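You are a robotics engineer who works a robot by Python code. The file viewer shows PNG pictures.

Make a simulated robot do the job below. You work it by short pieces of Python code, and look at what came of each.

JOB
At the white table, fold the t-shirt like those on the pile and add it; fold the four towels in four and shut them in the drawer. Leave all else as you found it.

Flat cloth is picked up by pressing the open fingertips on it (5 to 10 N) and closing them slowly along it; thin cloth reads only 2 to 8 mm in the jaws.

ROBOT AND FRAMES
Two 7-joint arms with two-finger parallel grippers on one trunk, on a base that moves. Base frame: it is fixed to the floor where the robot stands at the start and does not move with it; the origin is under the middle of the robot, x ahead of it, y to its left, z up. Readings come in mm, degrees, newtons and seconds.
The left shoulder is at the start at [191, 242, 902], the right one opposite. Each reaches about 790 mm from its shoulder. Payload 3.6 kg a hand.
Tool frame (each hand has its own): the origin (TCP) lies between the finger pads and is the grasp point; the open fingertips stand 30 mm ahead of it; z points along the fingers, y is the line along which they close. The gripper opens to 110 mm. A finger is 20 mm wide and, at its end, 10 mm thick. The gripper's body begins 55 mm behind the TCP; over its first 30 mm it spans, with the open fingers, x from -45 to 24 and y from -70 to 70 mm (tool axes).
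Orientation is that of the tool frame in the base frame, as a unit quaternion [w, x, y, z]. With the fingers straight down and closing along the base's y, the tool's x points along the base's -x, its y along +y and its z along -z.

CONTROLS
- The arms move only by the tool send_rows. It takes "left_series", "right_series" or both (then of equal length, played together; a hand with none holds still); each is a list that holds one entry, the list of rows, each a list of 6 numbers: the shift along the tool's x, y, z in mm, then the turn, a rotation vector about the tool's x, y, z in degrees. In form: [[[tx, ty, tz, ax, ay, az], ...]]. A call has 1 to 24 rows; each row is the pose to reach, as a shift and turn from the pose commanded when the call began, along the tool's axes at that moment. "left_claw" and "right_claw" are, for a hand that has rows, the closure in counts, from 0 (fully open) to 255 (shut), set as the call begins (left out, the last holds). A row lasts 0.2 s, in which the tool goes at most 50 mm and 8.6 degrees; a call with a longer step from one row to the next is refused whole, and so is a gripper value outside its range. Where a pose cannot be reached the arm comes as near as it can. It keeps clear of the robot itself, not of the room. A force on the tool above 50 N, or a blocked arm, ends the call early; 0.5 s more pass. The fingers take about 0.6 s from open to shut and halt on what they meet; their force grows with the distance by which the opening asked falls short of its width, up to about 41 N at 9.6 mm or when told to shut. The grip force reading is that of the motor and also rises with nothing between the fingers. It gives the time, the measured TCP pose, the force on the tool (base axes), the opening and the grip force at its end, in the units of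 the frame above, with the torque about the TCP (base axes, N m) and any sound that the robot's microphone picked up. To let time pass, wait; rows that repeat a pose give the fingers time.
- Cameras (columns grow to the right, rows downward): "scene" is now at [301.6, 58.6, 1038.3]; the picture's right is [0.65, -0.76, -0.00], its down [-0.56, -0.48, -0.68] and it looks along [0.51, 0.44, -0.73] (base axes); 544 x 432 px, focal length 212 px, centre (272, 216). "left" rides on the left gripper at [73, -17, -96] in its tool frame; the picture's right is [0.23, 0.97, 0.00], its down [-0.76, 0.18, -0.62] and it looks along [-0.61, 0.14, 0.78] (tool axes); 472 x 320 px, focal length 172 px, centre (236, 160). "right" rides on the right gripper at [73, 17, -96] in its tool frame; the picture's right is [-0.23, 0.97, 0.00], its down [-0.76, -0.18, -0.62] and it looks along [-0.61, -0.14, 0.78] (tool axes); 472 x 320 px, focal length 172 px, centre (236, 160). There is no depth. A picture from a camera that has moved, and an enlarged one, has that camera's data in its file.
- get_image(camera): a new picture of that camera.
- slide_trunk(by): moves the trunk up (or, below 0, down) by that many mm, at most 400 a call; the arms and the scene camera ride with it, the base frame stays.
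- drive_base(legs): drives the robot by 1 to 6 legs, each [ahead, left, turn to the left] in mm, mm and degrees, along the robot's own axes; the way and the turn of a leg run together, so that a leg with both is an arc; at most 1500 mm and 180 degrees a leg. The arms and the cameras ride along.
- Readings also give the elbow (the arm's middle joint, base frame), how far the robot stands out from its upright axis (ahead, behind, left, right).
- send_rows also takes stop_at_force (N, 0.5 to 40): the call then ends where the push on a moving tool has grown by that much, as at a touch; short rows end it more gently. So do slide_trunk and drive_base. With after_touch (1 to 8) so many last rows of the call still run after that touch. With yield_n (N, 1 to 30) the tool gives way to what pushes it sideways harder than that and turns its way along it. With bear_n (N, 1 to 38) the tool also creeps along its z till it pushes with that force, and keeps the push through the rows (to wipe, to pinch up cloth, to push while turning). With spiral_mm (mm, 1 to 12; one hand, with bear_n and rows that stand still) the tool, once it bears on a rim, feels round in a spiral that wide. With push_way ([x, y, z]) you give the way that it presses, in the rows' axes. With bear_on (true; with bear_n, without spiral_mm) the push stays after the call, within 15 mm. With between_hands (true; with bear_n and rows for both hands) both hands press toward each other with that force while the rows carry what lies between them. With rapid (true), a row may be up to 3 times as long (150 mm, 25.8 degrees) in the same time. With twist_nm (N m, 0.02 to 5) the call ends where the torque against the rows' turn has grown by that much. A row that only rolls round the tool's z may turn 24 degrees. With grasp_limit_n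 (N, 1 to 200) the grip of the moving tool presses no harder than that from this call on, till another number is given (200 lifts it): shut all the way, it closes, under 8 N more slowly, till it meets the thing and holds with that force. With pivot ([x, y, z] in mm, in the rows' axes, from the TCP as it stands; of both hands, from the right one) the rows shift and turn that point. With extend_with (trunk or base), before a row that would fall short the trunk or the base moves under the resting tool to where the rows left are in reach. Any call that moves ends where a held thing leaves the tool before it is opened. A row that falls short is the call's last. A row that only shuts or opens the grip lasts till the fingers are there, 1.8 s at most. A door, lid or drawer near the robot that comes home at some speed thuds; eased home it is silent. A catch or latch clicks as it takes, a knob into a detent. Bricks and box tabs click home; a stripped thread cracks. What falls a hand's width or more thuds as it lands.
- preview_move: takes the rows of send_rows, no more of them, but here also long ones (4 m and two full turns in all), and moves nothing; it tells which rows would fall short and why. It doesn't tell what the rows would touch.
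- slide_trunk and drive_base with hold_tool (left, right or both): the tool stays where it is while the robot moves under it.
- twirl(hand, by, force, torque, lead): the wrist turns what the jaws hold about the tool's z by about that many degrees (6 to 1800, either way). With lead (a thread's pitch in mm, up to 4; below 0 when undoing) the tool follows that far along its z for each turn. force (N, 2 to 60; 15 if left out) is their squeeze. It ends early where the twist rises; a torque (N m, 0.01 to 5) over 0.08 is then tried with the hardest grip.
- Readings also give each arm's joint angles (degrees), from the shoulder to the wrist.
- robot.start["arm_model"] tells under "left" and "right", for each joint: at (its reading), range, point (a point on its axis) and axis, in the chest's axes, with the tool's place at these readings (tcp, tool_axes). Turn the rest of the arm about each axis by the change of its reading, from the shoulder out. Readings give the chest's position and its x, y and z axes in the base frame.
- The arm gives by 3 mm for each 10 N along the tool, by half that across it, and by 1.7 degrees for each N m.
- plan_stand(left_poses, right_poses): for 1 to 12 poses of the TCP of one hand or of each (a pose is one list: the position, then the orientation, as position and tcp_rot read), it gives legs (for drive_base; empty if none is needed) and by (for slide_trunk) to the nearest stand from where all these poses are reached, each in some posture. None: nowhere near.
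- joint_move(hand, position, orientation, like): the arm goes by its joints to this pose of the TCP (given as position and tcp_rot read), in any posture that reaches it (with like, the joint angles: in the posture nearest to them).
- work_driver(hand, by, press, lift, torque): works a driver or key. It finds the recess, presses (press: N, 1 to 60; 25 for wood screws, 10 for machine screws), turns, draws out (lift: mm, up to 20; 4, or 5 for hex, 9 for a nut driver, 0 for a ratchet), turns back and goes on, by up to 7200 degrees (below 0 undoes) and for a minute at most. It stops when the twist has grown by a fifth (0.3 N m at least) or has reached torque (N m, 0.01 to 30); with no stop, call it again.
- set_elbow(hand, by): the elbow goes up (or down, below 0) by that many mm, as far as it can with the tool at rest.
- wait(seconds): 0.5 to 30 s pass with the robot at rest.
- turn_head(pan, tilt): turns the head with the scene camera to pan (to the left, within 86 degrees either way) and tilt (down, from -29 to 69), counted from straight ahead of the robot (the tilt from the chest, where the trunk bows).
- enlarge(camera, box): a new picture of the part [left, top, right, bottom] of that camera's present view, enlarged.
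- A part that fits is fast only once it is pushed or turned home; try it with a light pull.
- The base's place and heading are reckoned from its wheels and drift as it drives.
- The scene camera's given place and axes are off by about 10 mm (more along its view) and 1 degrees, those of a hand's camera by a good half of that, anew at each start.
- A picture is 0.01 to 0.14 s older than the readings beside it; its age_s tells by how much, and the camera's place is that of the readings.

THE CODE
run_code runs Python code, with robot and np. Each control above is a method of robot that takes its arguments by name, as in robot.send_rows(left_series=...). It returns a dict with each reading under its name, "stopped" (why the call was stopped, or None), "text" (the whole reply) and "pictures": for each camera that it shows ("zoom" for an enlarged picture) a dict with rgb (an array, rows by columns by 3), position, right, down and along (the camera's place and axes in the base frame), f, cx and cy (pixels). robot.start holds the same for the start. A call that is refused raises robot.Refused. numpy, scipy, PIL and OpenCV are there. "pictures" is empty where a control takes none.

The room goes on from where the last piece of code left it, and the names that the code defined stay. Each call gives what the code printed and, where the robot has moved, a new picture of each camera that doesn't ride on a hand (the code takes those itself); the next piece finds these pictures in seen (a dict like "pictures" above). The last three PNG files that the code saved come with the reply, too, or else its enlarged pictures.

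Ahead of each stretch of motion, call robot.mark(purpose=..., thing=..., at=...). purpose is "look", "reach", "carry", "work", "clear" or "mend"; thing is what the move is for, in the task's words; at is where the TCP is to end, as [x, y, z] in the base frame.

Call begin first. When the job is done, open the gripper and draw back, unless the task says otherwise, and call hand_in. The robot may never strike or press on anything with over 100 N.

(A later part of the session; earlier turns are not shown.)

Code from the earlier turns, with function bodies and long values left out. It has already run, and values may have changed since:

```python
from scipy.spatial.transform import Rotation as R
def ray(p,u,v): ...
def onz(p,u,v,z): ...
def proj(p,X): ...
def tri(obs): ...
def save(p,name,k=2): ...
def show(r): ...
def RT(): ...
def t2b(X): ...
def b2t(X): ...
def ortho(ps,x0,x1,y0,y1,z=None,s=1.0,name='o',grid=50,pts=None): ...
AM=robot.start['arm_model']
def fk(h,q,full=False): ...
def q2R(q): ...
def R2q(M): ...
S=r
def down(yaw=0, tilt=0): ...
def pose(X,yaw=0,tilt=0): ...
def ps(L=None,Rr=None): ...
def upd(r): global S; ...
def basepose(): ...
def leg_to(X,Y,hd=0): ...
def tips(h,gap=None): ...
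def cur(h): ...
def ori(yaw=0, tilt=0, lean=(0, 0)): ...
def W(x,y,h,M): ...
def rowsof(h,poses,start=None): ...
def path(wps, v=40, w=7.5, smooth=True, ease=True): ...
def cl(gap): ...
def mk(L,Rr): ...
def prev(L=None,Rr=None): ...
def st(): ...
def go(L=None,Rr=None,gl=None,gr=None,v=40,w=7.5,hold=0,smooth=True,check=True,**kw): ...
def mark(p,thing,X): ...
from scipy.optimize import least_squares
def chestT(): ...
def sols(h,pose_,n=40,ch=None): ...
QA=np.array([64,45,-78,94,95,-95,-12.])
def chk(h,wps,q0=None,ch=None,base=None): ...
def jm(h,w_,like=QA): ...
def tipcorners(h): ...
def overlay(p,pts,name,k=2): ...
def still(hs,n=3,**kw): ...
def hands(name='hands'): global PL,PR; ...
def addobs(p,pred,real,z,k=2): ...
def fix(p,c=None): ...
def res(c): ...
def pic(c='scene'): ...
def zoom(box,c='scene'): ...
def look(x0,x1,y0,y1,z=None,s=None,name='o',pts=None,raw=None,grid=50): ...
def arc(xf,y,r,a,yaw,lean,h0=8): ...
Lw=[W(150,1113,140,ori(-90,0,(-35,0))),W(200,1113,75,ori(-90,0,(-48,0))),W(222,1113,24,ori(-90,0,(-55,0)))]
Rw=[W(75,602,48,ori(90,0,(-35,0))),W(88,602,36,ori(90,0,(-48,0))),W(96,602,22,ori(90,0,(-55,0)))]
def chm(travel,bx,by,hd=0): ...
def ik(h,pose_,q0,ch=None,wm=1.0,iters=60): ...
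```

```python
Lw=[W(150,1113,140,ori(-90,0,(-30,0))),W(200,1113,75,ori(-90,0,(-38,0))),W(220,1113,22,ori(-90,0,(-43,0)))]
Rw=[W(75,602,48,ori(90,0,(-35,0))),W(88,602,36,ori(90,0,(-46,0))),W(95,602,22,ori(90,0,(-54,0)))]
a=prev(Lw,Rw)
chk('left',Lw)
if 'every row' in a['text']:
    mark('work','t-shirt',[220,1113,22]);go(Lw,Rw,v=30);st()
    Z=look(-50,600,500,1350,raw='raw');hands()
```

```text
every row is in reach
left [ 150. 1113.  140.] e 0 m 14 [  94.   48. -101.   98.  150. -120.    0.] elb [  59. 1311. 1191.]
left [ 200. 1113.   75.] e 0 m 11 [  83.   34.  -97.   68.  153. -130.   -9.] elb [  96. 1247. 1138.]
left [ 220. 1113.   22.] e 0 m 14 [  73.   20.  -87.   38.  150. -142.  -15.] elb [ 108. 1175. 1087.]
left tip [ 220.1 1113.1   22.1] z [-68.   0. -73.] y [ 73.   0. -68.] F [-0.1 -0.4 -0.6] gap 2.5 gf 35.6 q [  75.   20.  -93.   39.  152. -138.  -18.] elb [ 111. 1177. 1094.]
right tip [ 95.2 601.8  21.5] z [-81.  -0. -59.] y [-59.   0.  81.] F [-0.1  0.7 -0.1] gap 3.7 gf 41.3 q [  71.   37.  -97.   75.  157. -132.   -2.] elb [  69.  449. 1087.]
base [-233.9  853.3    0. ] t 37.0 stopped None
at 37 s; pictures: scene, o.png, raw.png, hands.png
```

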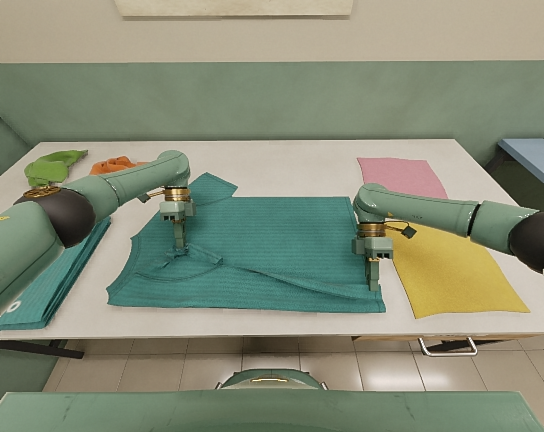

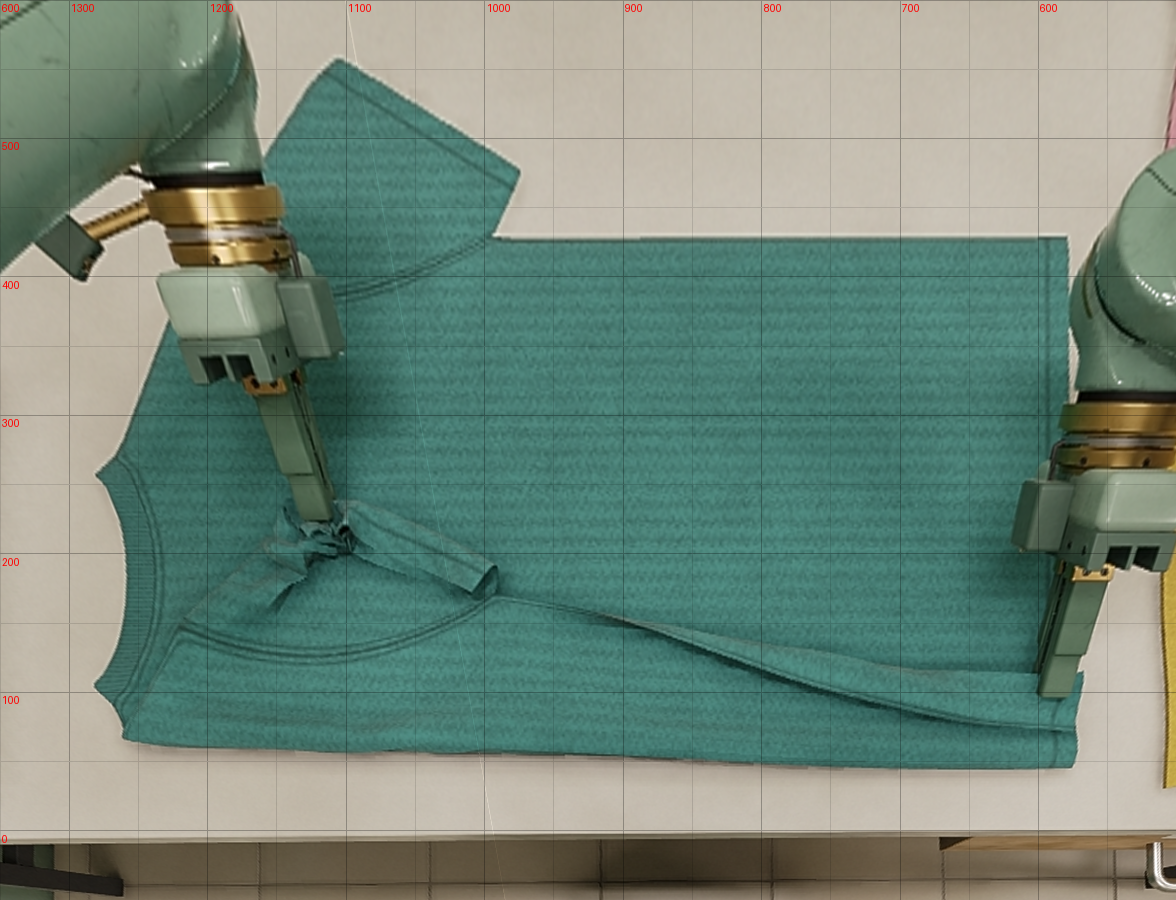

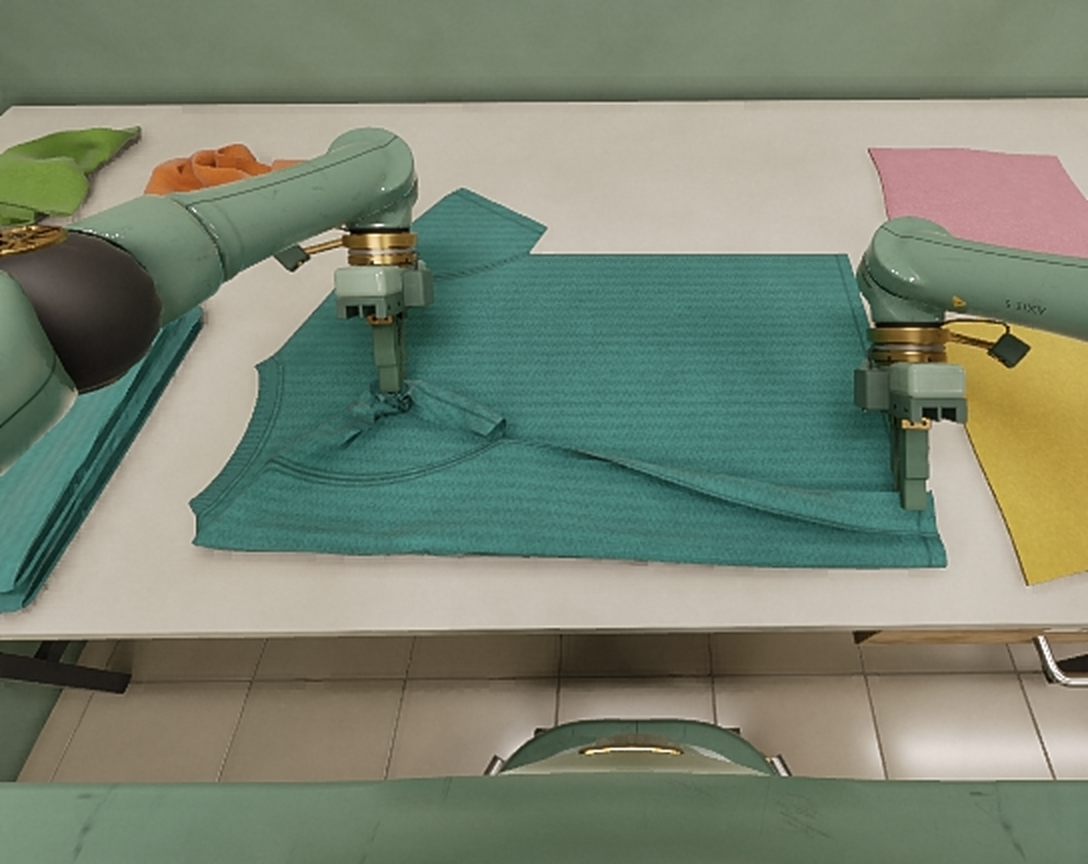

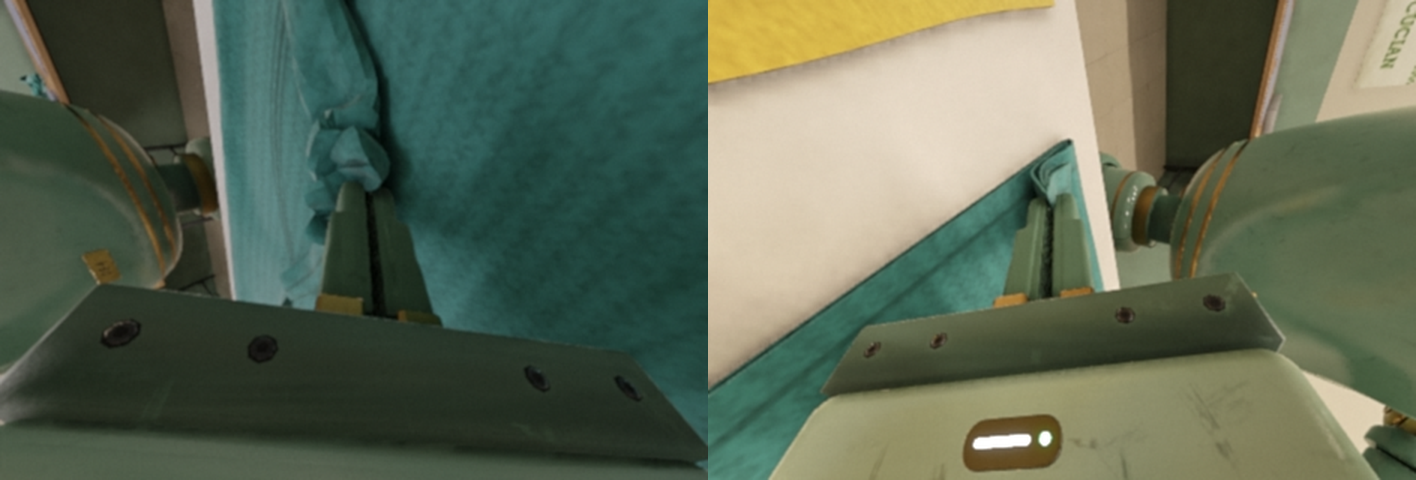

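```python
mark('clear','t-shirt',[220,1113,22])
r=still(['left','right'],3,left_claw=cl(30),right_claw=cl(30));st()
Z=look(-50,600,500,1350,raw='raw');hands()
```

```text
left tip [ 219.8 1112.9   22.3] z [-68.   0. -73.] y [ 73.   0. -68.] F [-0.7 -0.4  1.1] gap 30.4 gf 0.1 q [  76.   20.  -93.   39.  152. -138.  -18.] elb [ 110. 1178. 1094.]
right tip [ 95.3 601.6  22.7] z [-81.   0. -59.] y [-59.  -0.  81.] F [0.  0.9 2.3] gap 30.6 gf 0.1 q [  71.   37.  -97.   75.  158. -132.   -2.] elb [  68.  448. 1087.]
base [-233.8  853.3    0. ] t 38.4 stopped None
at 38 s; pictures: scene, o.png, raw.png, hands.png
```

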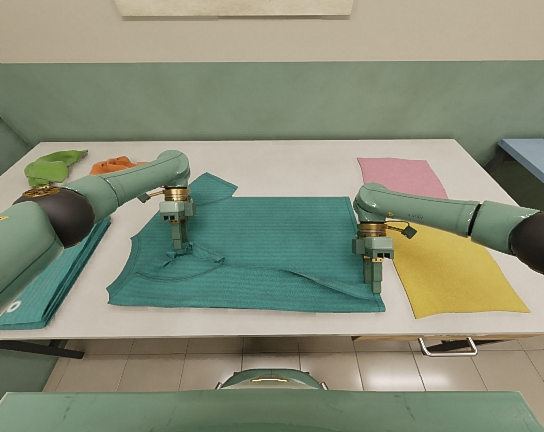

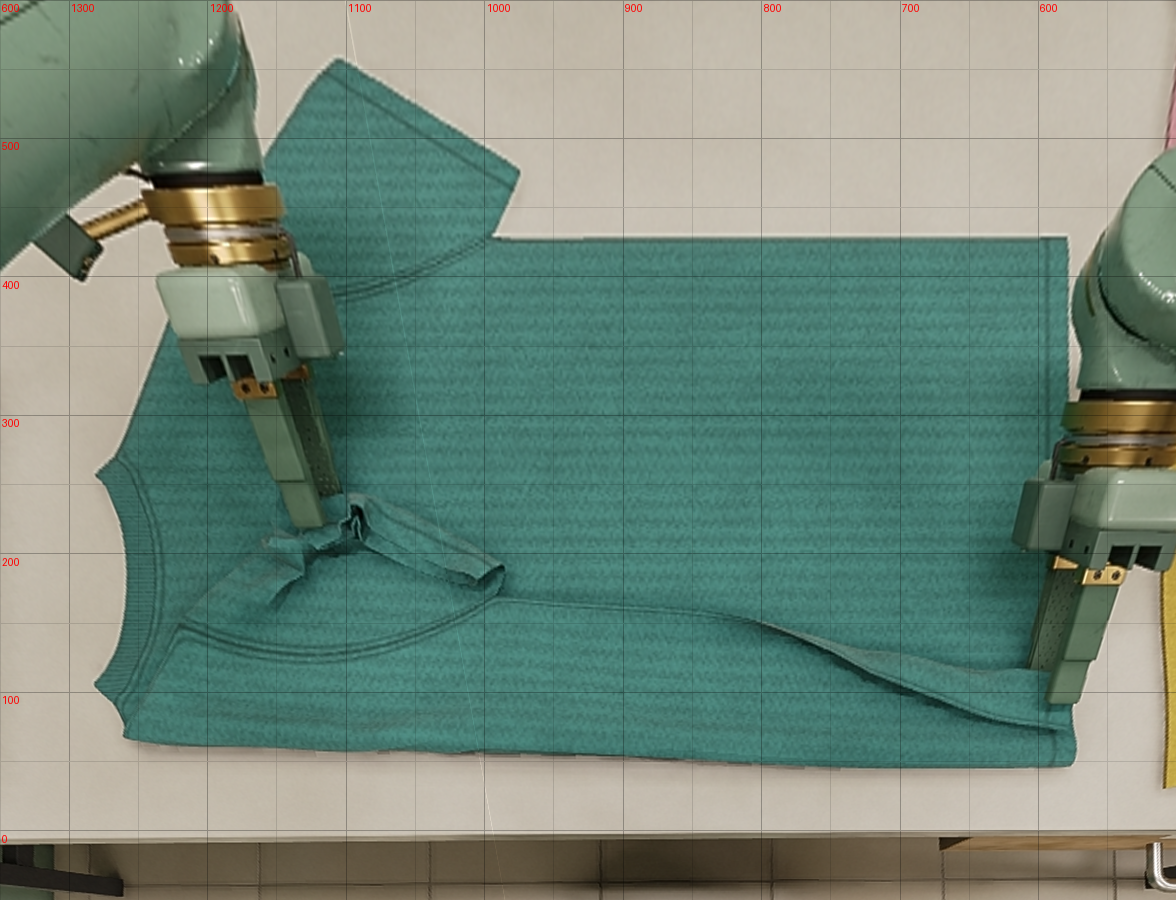

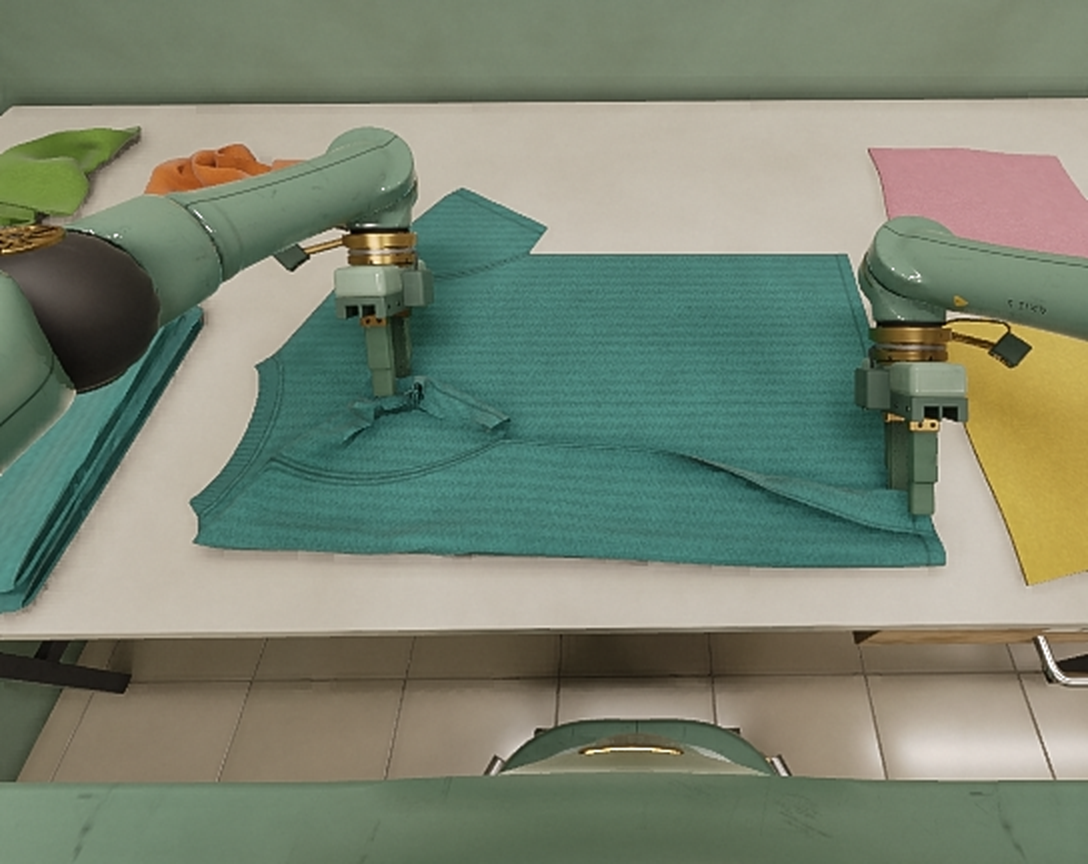

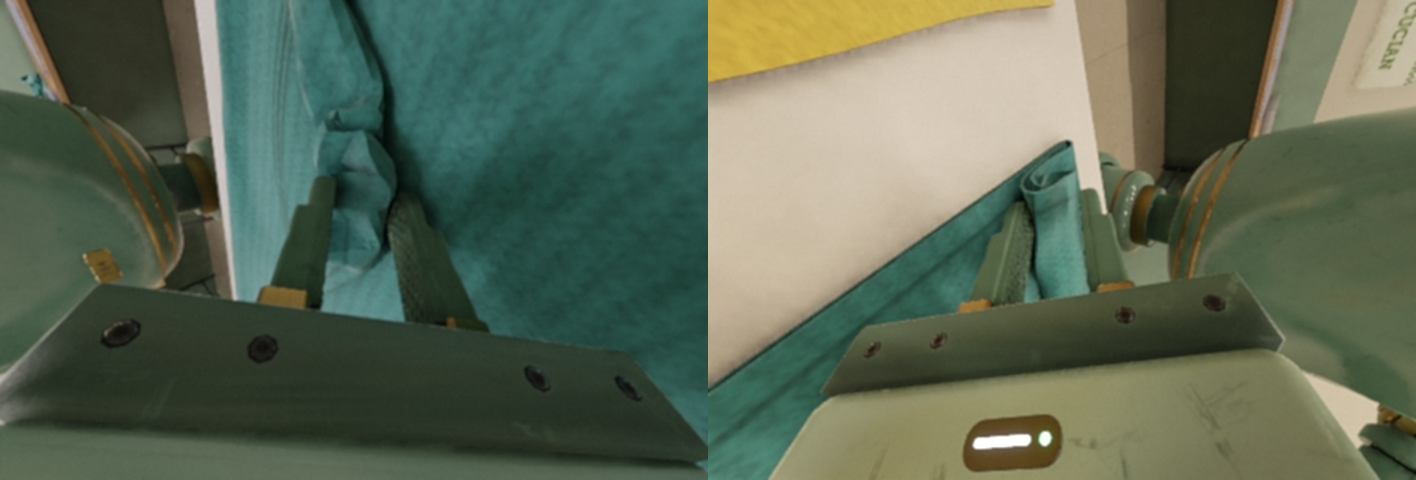

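```python
Lw=[W(220,1113,26,ori(-90,0,(-18,0))),W(224,1113,12,ori(-90)),W(330,1113,11,ori(-90)),W(360,1110,50,ori(-90))]
Rw=[W(102,602,28,ori(90,0,(-22,0))),W(106,602,12,ori(90)),W(210,602,11,ori(90)),W(245,602,50,ori(90))]
a=prev(Lw,Rw)
mark('work','t-shirt',[360,1110,50]);go(Lw,Rw,v=25,gl=48,gr=48);st()
Z=look(-50,600,500,1350,raw='raw');hands()
```

```text
every row is in reach
left tip [ 359.9 1110.8   49. ] z [  -0.    0. -100.] y [100.   0.  -0.] F [-0.3 -0.2  0. ] gap 48.3 gf 0.1 q [  76.   30.  -77.   60.  104. -100.  -29.] elb [  99. 1227. 1111.]
right tip [245.2 602.6  48. ] z [  -1.   -0. -100.] y [-100.   -0.    1.] F [-0.   0.3  0.3] gap 47.6 gf 0.0 q [  69.   47.  -77.   98.  102. -103.   -9.] elb [  40.  404. 1103.]
base [-233.8  853.3    0. ] t 42.5 stopped None
at 43 s; pictures: scene, o.png, raw.png, hands.png
```

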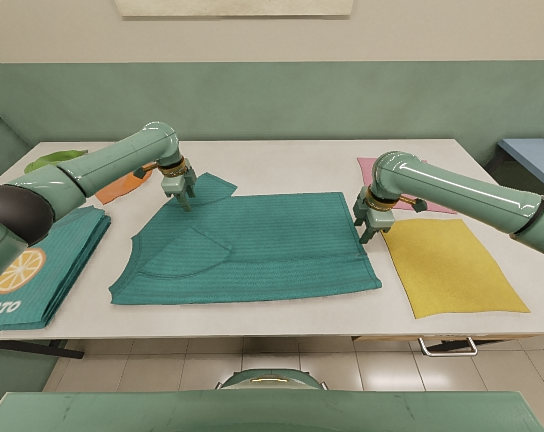

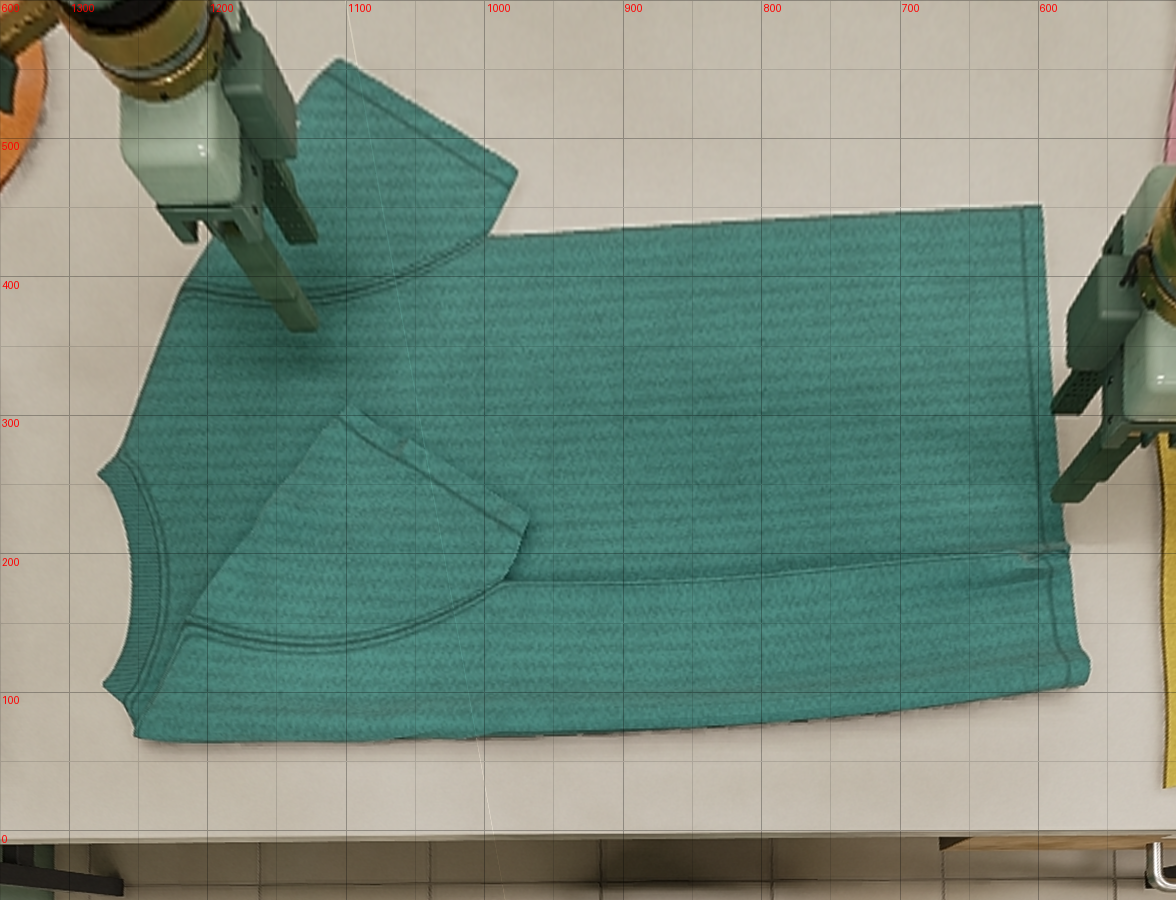

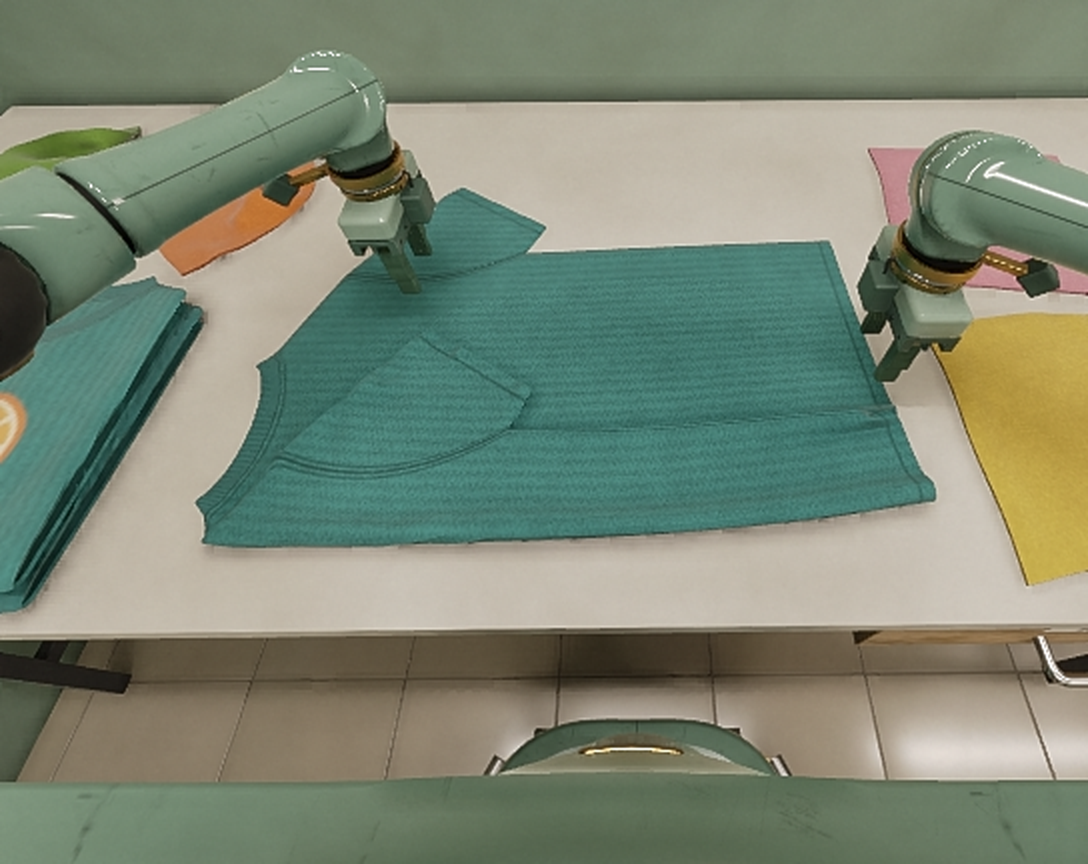

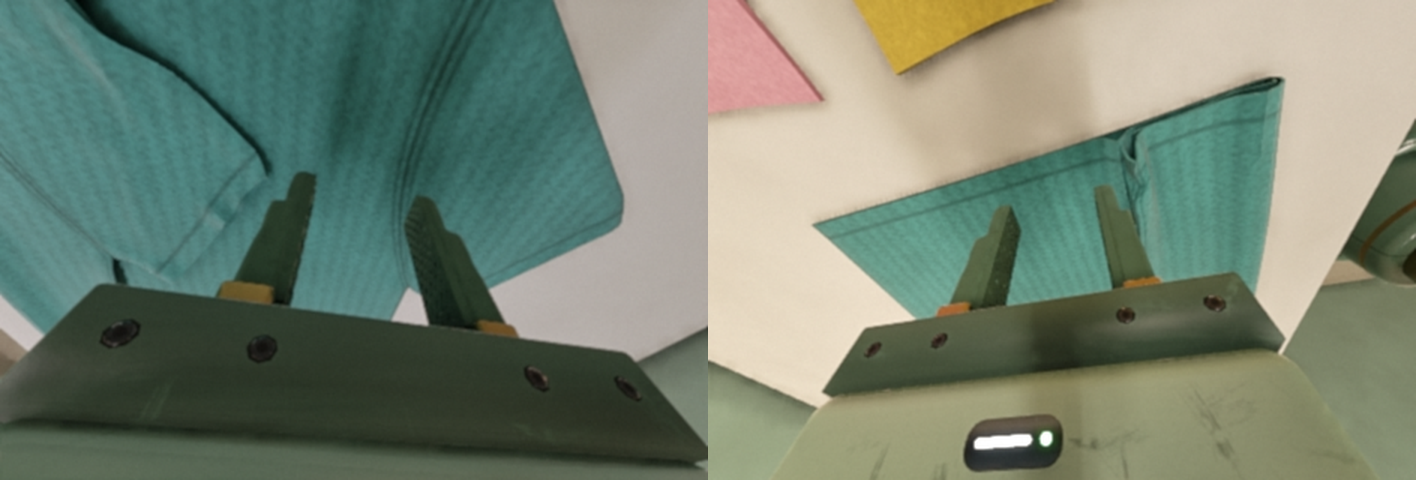

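```python
Lp=W(529,1096,20,ori(0,35));Rp=W(437,613,14,ori(90,0,(-2,0)))
for tv in[230,200]:
    ch=chm(tv,-234,853);chk('left',[Lp,W(529,1096,5,ori(0,35))],ch=ch);chk('right',[Rp],ch=ch)
mark('reach','t-shirt',[529,1096,5])
r=upd(robot.slide_trunk(by=-115,hold_tool='both'));st();print(S['chest position'],S['chest axes'],S['trunk travel left (down, up)'],b2t(S['chest position']),chm(209,-234,853)[0])
Lw=[W(460,1100,60,ori(-35,18)),Lp];Rw=[W(370,608,50,ori(90)),Rp]
a=prev(Lw,Rw)
if 'every row' in a['text']:
    go(Lw,Rw,gl=32,gr=34);st()
    Z=look(0,650,500,1350);hands()
```

```text
left [ 529. 1096.   20.] e 0 m 49 [ 77.  26. -58.  63.  63. -75.  53.] elb [ 137. 1211.  992.]
left [ 529. 1096.    5.] e 0 m 49 [ 75.  26. -58.  61.  61. -73.  52.] elb [ 136. 1207.  984.]
right [437. 613.  14.] e 0 m 42 [  88.   20.  -67.   44.  105. -113.  -31.] elb [ 167.  532. 1038.]
left [ 529. 1096.   20.] e 0 m 53 [ 80.  30. -59.  70.  67. -81.  58.] elb [ 147. 1228.  971.]
left [ 529. 1096.    5.] e 0 m 52 [ 79.  29. -59.  69.  65. -79.  57.] elb [ 145. 1226.  964.]
right [437. 613.  14.] e 0 m 48 [  94.   25.  -73.   54.  113. -116.  -24.] elb [ 176.  507. 1025.]
left tip [ 359.8 1110.3   49.4] z [  -0.    0. -100.] y [100.  -0.  -0.] F [ 0.2  0.1 -0.3] gap 48.3 gf 0.0 q [  93.   40.  -77.   83.  120. -116.  -10.] elb [ 124. 1278. 1048.]
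right tip [244.7 602.7  49.7] z [  -0.   -0. -100.] y [-100.    0.    0.] F [0.1 0.1 0.3] gap 47.6 gf 0.0 q [  88.   55.  -75.  115.  122. -118.    8.] elb [  69.  374. 1043.]
base [-233.8  853.3    0. ] t 44.9 stopped None
[328.3, 717.0, 1094.6] [[0.9405, 0.2378, -0.2429], [-0.2451, 0.9695, 0.0], [0.2354, 0.0596, 0.9701]] [-209.0, 554.0] [-146.7  855.2 1094.6] [-136.8  853.  1095. ]
every row is in reach
left tip [ 529.1 1095.3   20. ] z [ 57.  -1. -82.] y [  0. 100.  -0.] F [ 0.1 -0.   0.1] gap 32.0 gf 0.0 q [ 87.  30. -76.  65.  73. -70.  58.] elb [ 145. 1229. 1014.]
right tip [437.1 613.8  12.4] z [  -4.    0. -100.] y [-100.   -0.    4.] F [-0.4  0.1  0.4] gap 33.8 gf 0.0 q [  90.   21.  -69.   46.  109. -115.  -29.] elb [ 168.  529. 1029.]
base [-233.8  853.3    0. ] t 48.0 stopped None
at 48 s; pictures: scene, o.png, hands.png
```

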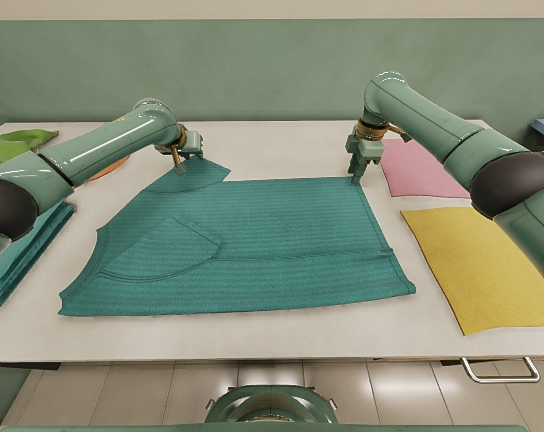

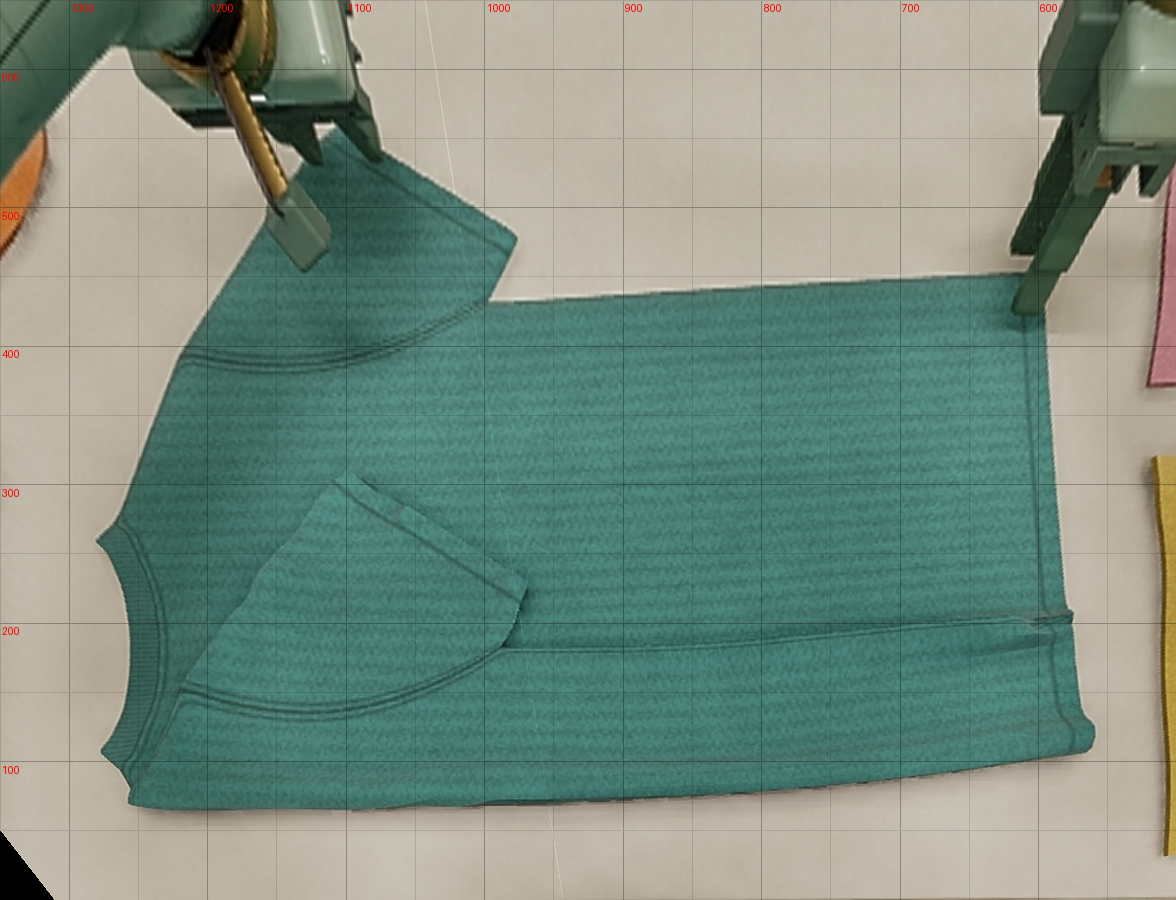

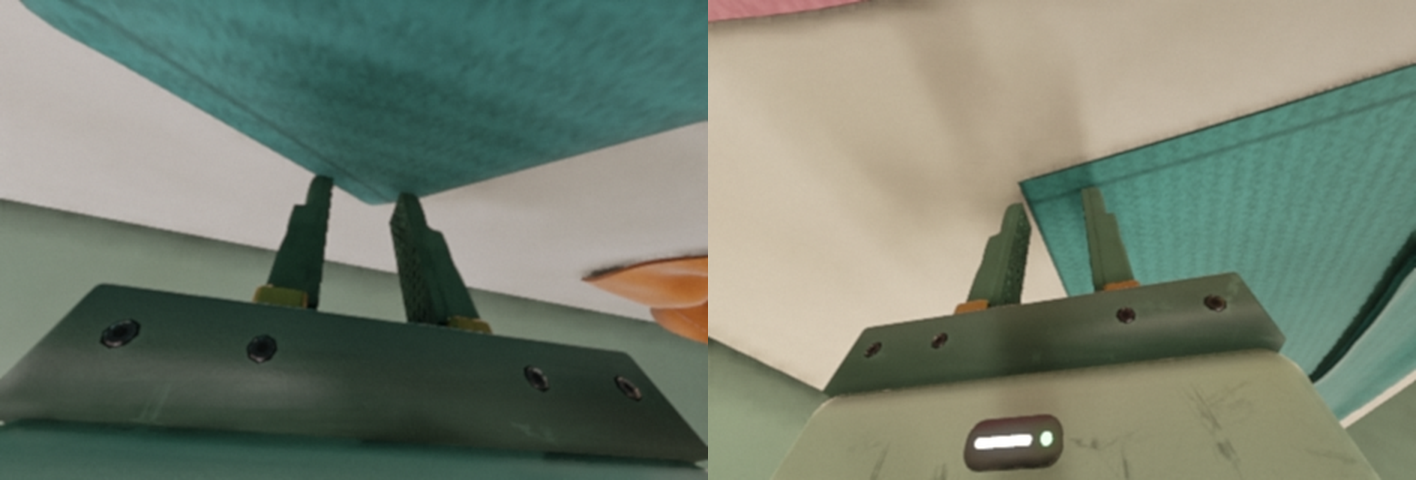

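```python
def press(d,f=7,n=4):
    # d: {hand: near-contact pose}
    a={h+'_series':[rowsof(h,[d[h]])*n] for h in d}
    r=upd(robot.send_rows(**a,bear_n=f))
    for i in range(2):
        if min(S[h+'_wrist_force'][2] for h in d)>0.55*f*min(abs(cur(h)[1][2,2]) for h in d):break
        r=still(list(d),2,bear_n=f)
    return r
def shut(shift,f=7,n=6,lim=35):
    # shift: {hand:(dx,dy)} carried out while the fingers close
    a={}
    for h,s in shift.items():
        p,M=cur(h);a[h+'_series']=[rowsof(h,[(p+np.array([s[0],s[1],0])*min(1,(i+1)/3),M) for i in range(n)])];a[h+'_claw']=255
    return upd(robot.send_rows(**a,bear_n=f,grasp_limit_n=lim))
mark('work','t-shirt',[526,1096,7])
press({'left':W(522,1096,13,ori(0,35)),'right':W(440,615,7,ori(90,0,(-2,0)))});st();hands('h0')
shut({'left':(0,0),'right':(-17,0)});st();hands()
Z=look(0,650,500,1350)
```

```text
left tip [ 525.5 1097.     8.8] z [ 58.   1. -82.] y [ -0. 100.   1.] F [-0.7  0.1  4.2] gap 32.0 gf 0.1 q [ 86.  30. -76.  65.  71. -69.  59.] elb [ 143. 1230. 1008.]
right tip [439.1 614.8   0.9] z [  -4.    0. -100.] y [-100.   -0.    4.] F [ 0.2 -0.4  8.8] gap 33.8 gf 0.0 q [  90.   19.  -69.   43.  107. -113.  -32.] elb [ 169.  537. 1025.]
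base [-233.8  853.3    0. ] t 49.2 stopped None
left tip [ 527.  1096.7    8.7] z [ 58.   1. -82.] y [ -0. 100.   1.] F [-0.3  1.   6.8] gap 2.3 gf 41.0 q [ 86.  30. -76.  64.  71. -69.  59.] elb [ 144. 1227. 1008.]
right tip [422.2 615.2   1.2] z [  -3.   -0. -100.] y [-100.   -0.    3.] F [1.6 0.1 7.9] gap 3.7 gf 41.3 q [  88.   24.  -70.   54.  109. -114.  -26.] elb [ 159.  510. 1018.]
base [-233.8  853.3    0. ] t 50.6 stopped None
at 51 s; pictures: scene, h0.png, hands.png, o.png
```

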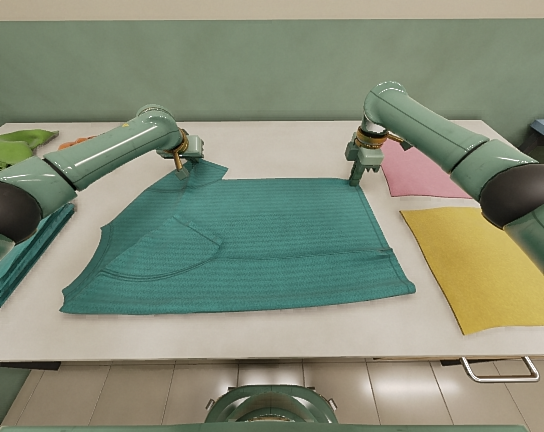

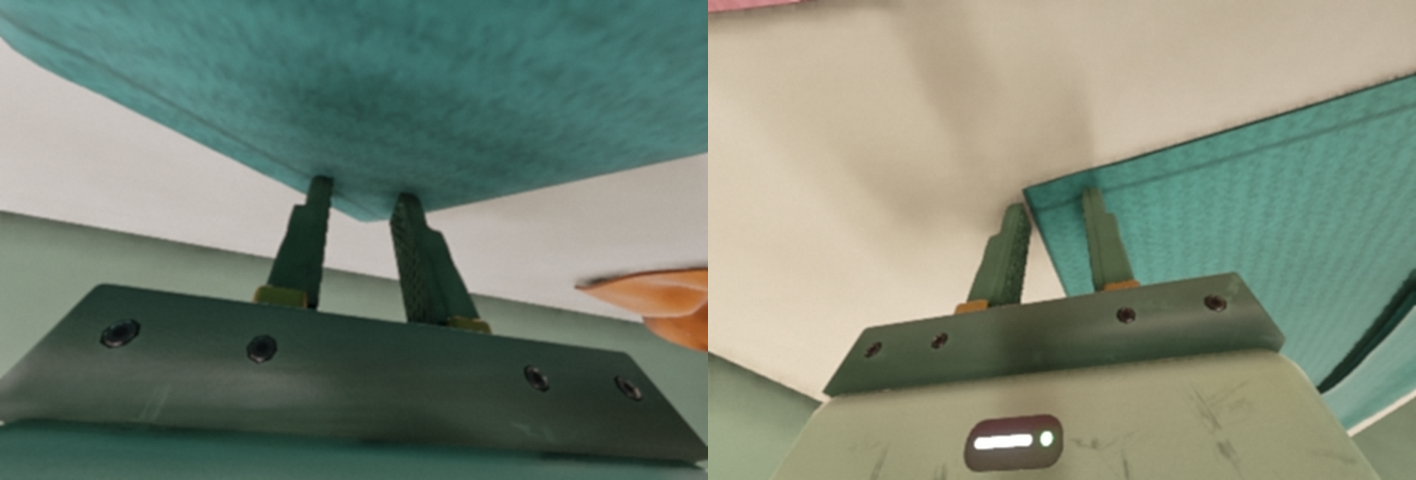

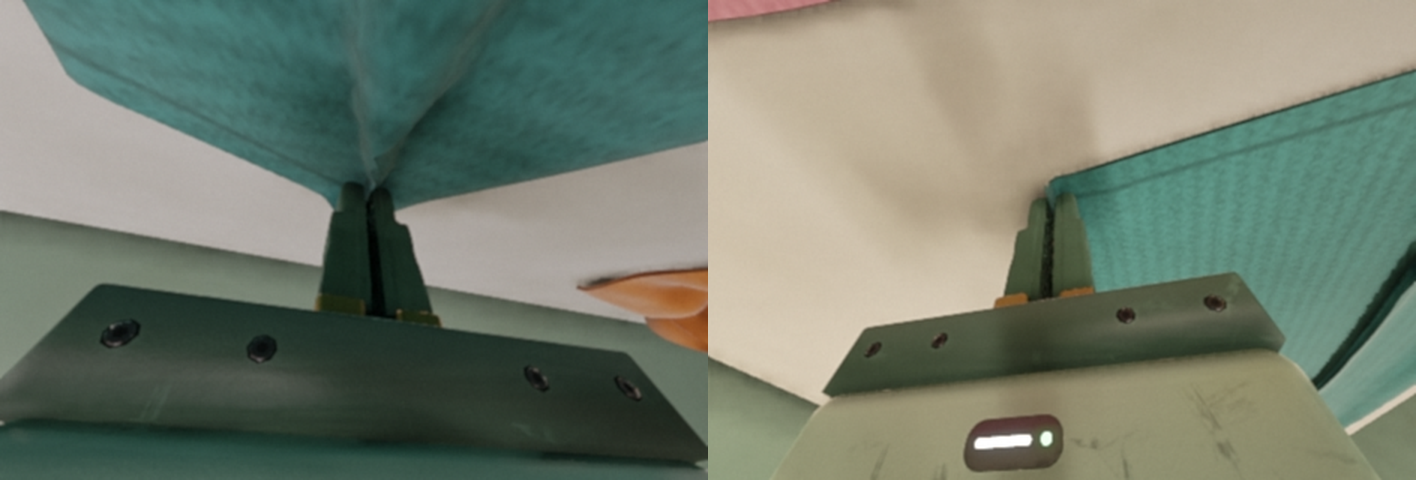

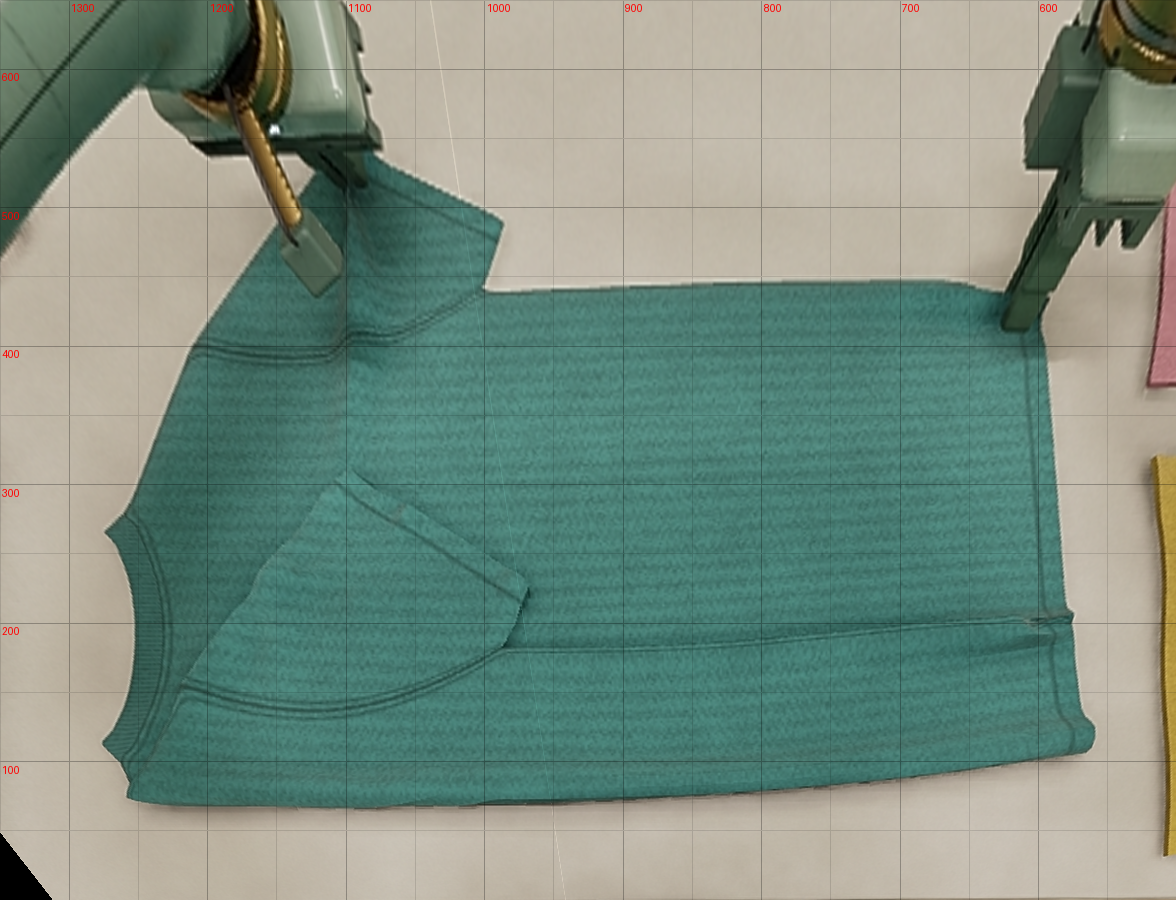

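```python
Lw=[W(490,1097,85,ori(0,35)),W(410,1098,160,ori(0,32)),W(320,1099,178,ori(0,26)),W(230,1100,135,ori(0,18)),W(175,1100,70,ori(0,14)),W(158,1100,28,ori(0,14))]
Rw=[W(412,615,28,ori(90,0,(4,0))),W(385,613,54,ori(90,0,(14,0))),W(352,611,62,ori(90,0,(26,0))),W(320,609,52,ori(90,0,(36,0))),W(302,607,36,ori(90,0,(44,0))),W(294,606,24,ori(90,0,(50,0)))]
a=prev(Lw,Rw);chk('left',Lw);chk('right',Rw)
if 'every row' in a['text']:
    mark('work','t-shirt',[158,1100,28]);go(Lw,Rw,v=30);st()
    Z=look(0,500,500,1350,raw='raw');hands()
```

```text
every row is in reach
left [ 490. 1097.   85.] e 0 m 59 [ 86.  36. -66.  81.  76. -87.  67.] elb [ 128. 1260. 1020.]
left [ 410. 1098.  160.] e 0 m 43 [ 100.   47.  -74.  101.   95. -100.   83.] elb [ 103. 1307. 1080.]
left [ 320. 1099.  178.] e 0 m 27 [ 110.   55.  -82.  117.  110. -106.   95.] elb [  69. 1337. 1117.]
left [ 230. 1100.  135.] e 0 m 12 [ 111.   62.  -87.  132.  116. -108.  104.] elb [  39. 1360. 1112.]
left [ 175. 1100.   70.] e 0 m 2 [  99.   66.  -87.  142.  107. -106.  109.] elb [  21. 1371. 1078.]
left [ 158. 1100.   28.] e 9 m 2 [ 98.  66. -97. 142.  97. -98. 108.] elb [  20. 1371. 1071.]
right [412. 615.  28.] e 0 m 54 [  91.   32.  -75.   69.  110. -110.  -19.] elb [ 145.  472. 1034.]
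right [385. 613.  54.] e 0 m 53 [  92.   43.  -77.   91.  103. -103.  -11.] elb [ 115.  422. 1046.]
right [352. 611.  62.] e 0 m 32 [ 88.  52. -76. 112.  89. -97.  -2.] elb [  78.  384. 1037.]
right [320. 609.  52.] e 0 m 18 [ 77.  59. -72. 126.  71. -94.   5.] elb [  41.  361. 1015.]
right [302. 607.  36.] e 0 m 11 [ 63.  61. -66. 133.  54. -91.   8.] elb [ 11. 353. 987.]
right [294. 606.  24.] e 0 m 9 [ 51.  61. -60. 135.  40. -88.   8.] elb [-13. 352. 962.]
left tip [ 160.4 1098.5   24.2] z [ 24.  -0. -97.] y [ -0. 100.  -0.] F [ 0.1 -0.5  0.2] gap 2.3 gf 41.0 q [  89.   67.  -88.  144.   95. -102.  110.] elb [  15. 1372. 1053.]
right tip [293.8 606.3  21.9] z [ 76.  -0. -65.] y [-65.   0. -76.] F [-0.3  0.1  0.4] gap 3.5 gf 41.1 q [ 60.  63. -71. 135.  40. -87.  12.] elb [ -2. 348. 983.]
base [-233.8  853.3    0. ] t 55.0 stopped None
at 55 s; pictures: scene, o.png, raw.png, hands.png
```

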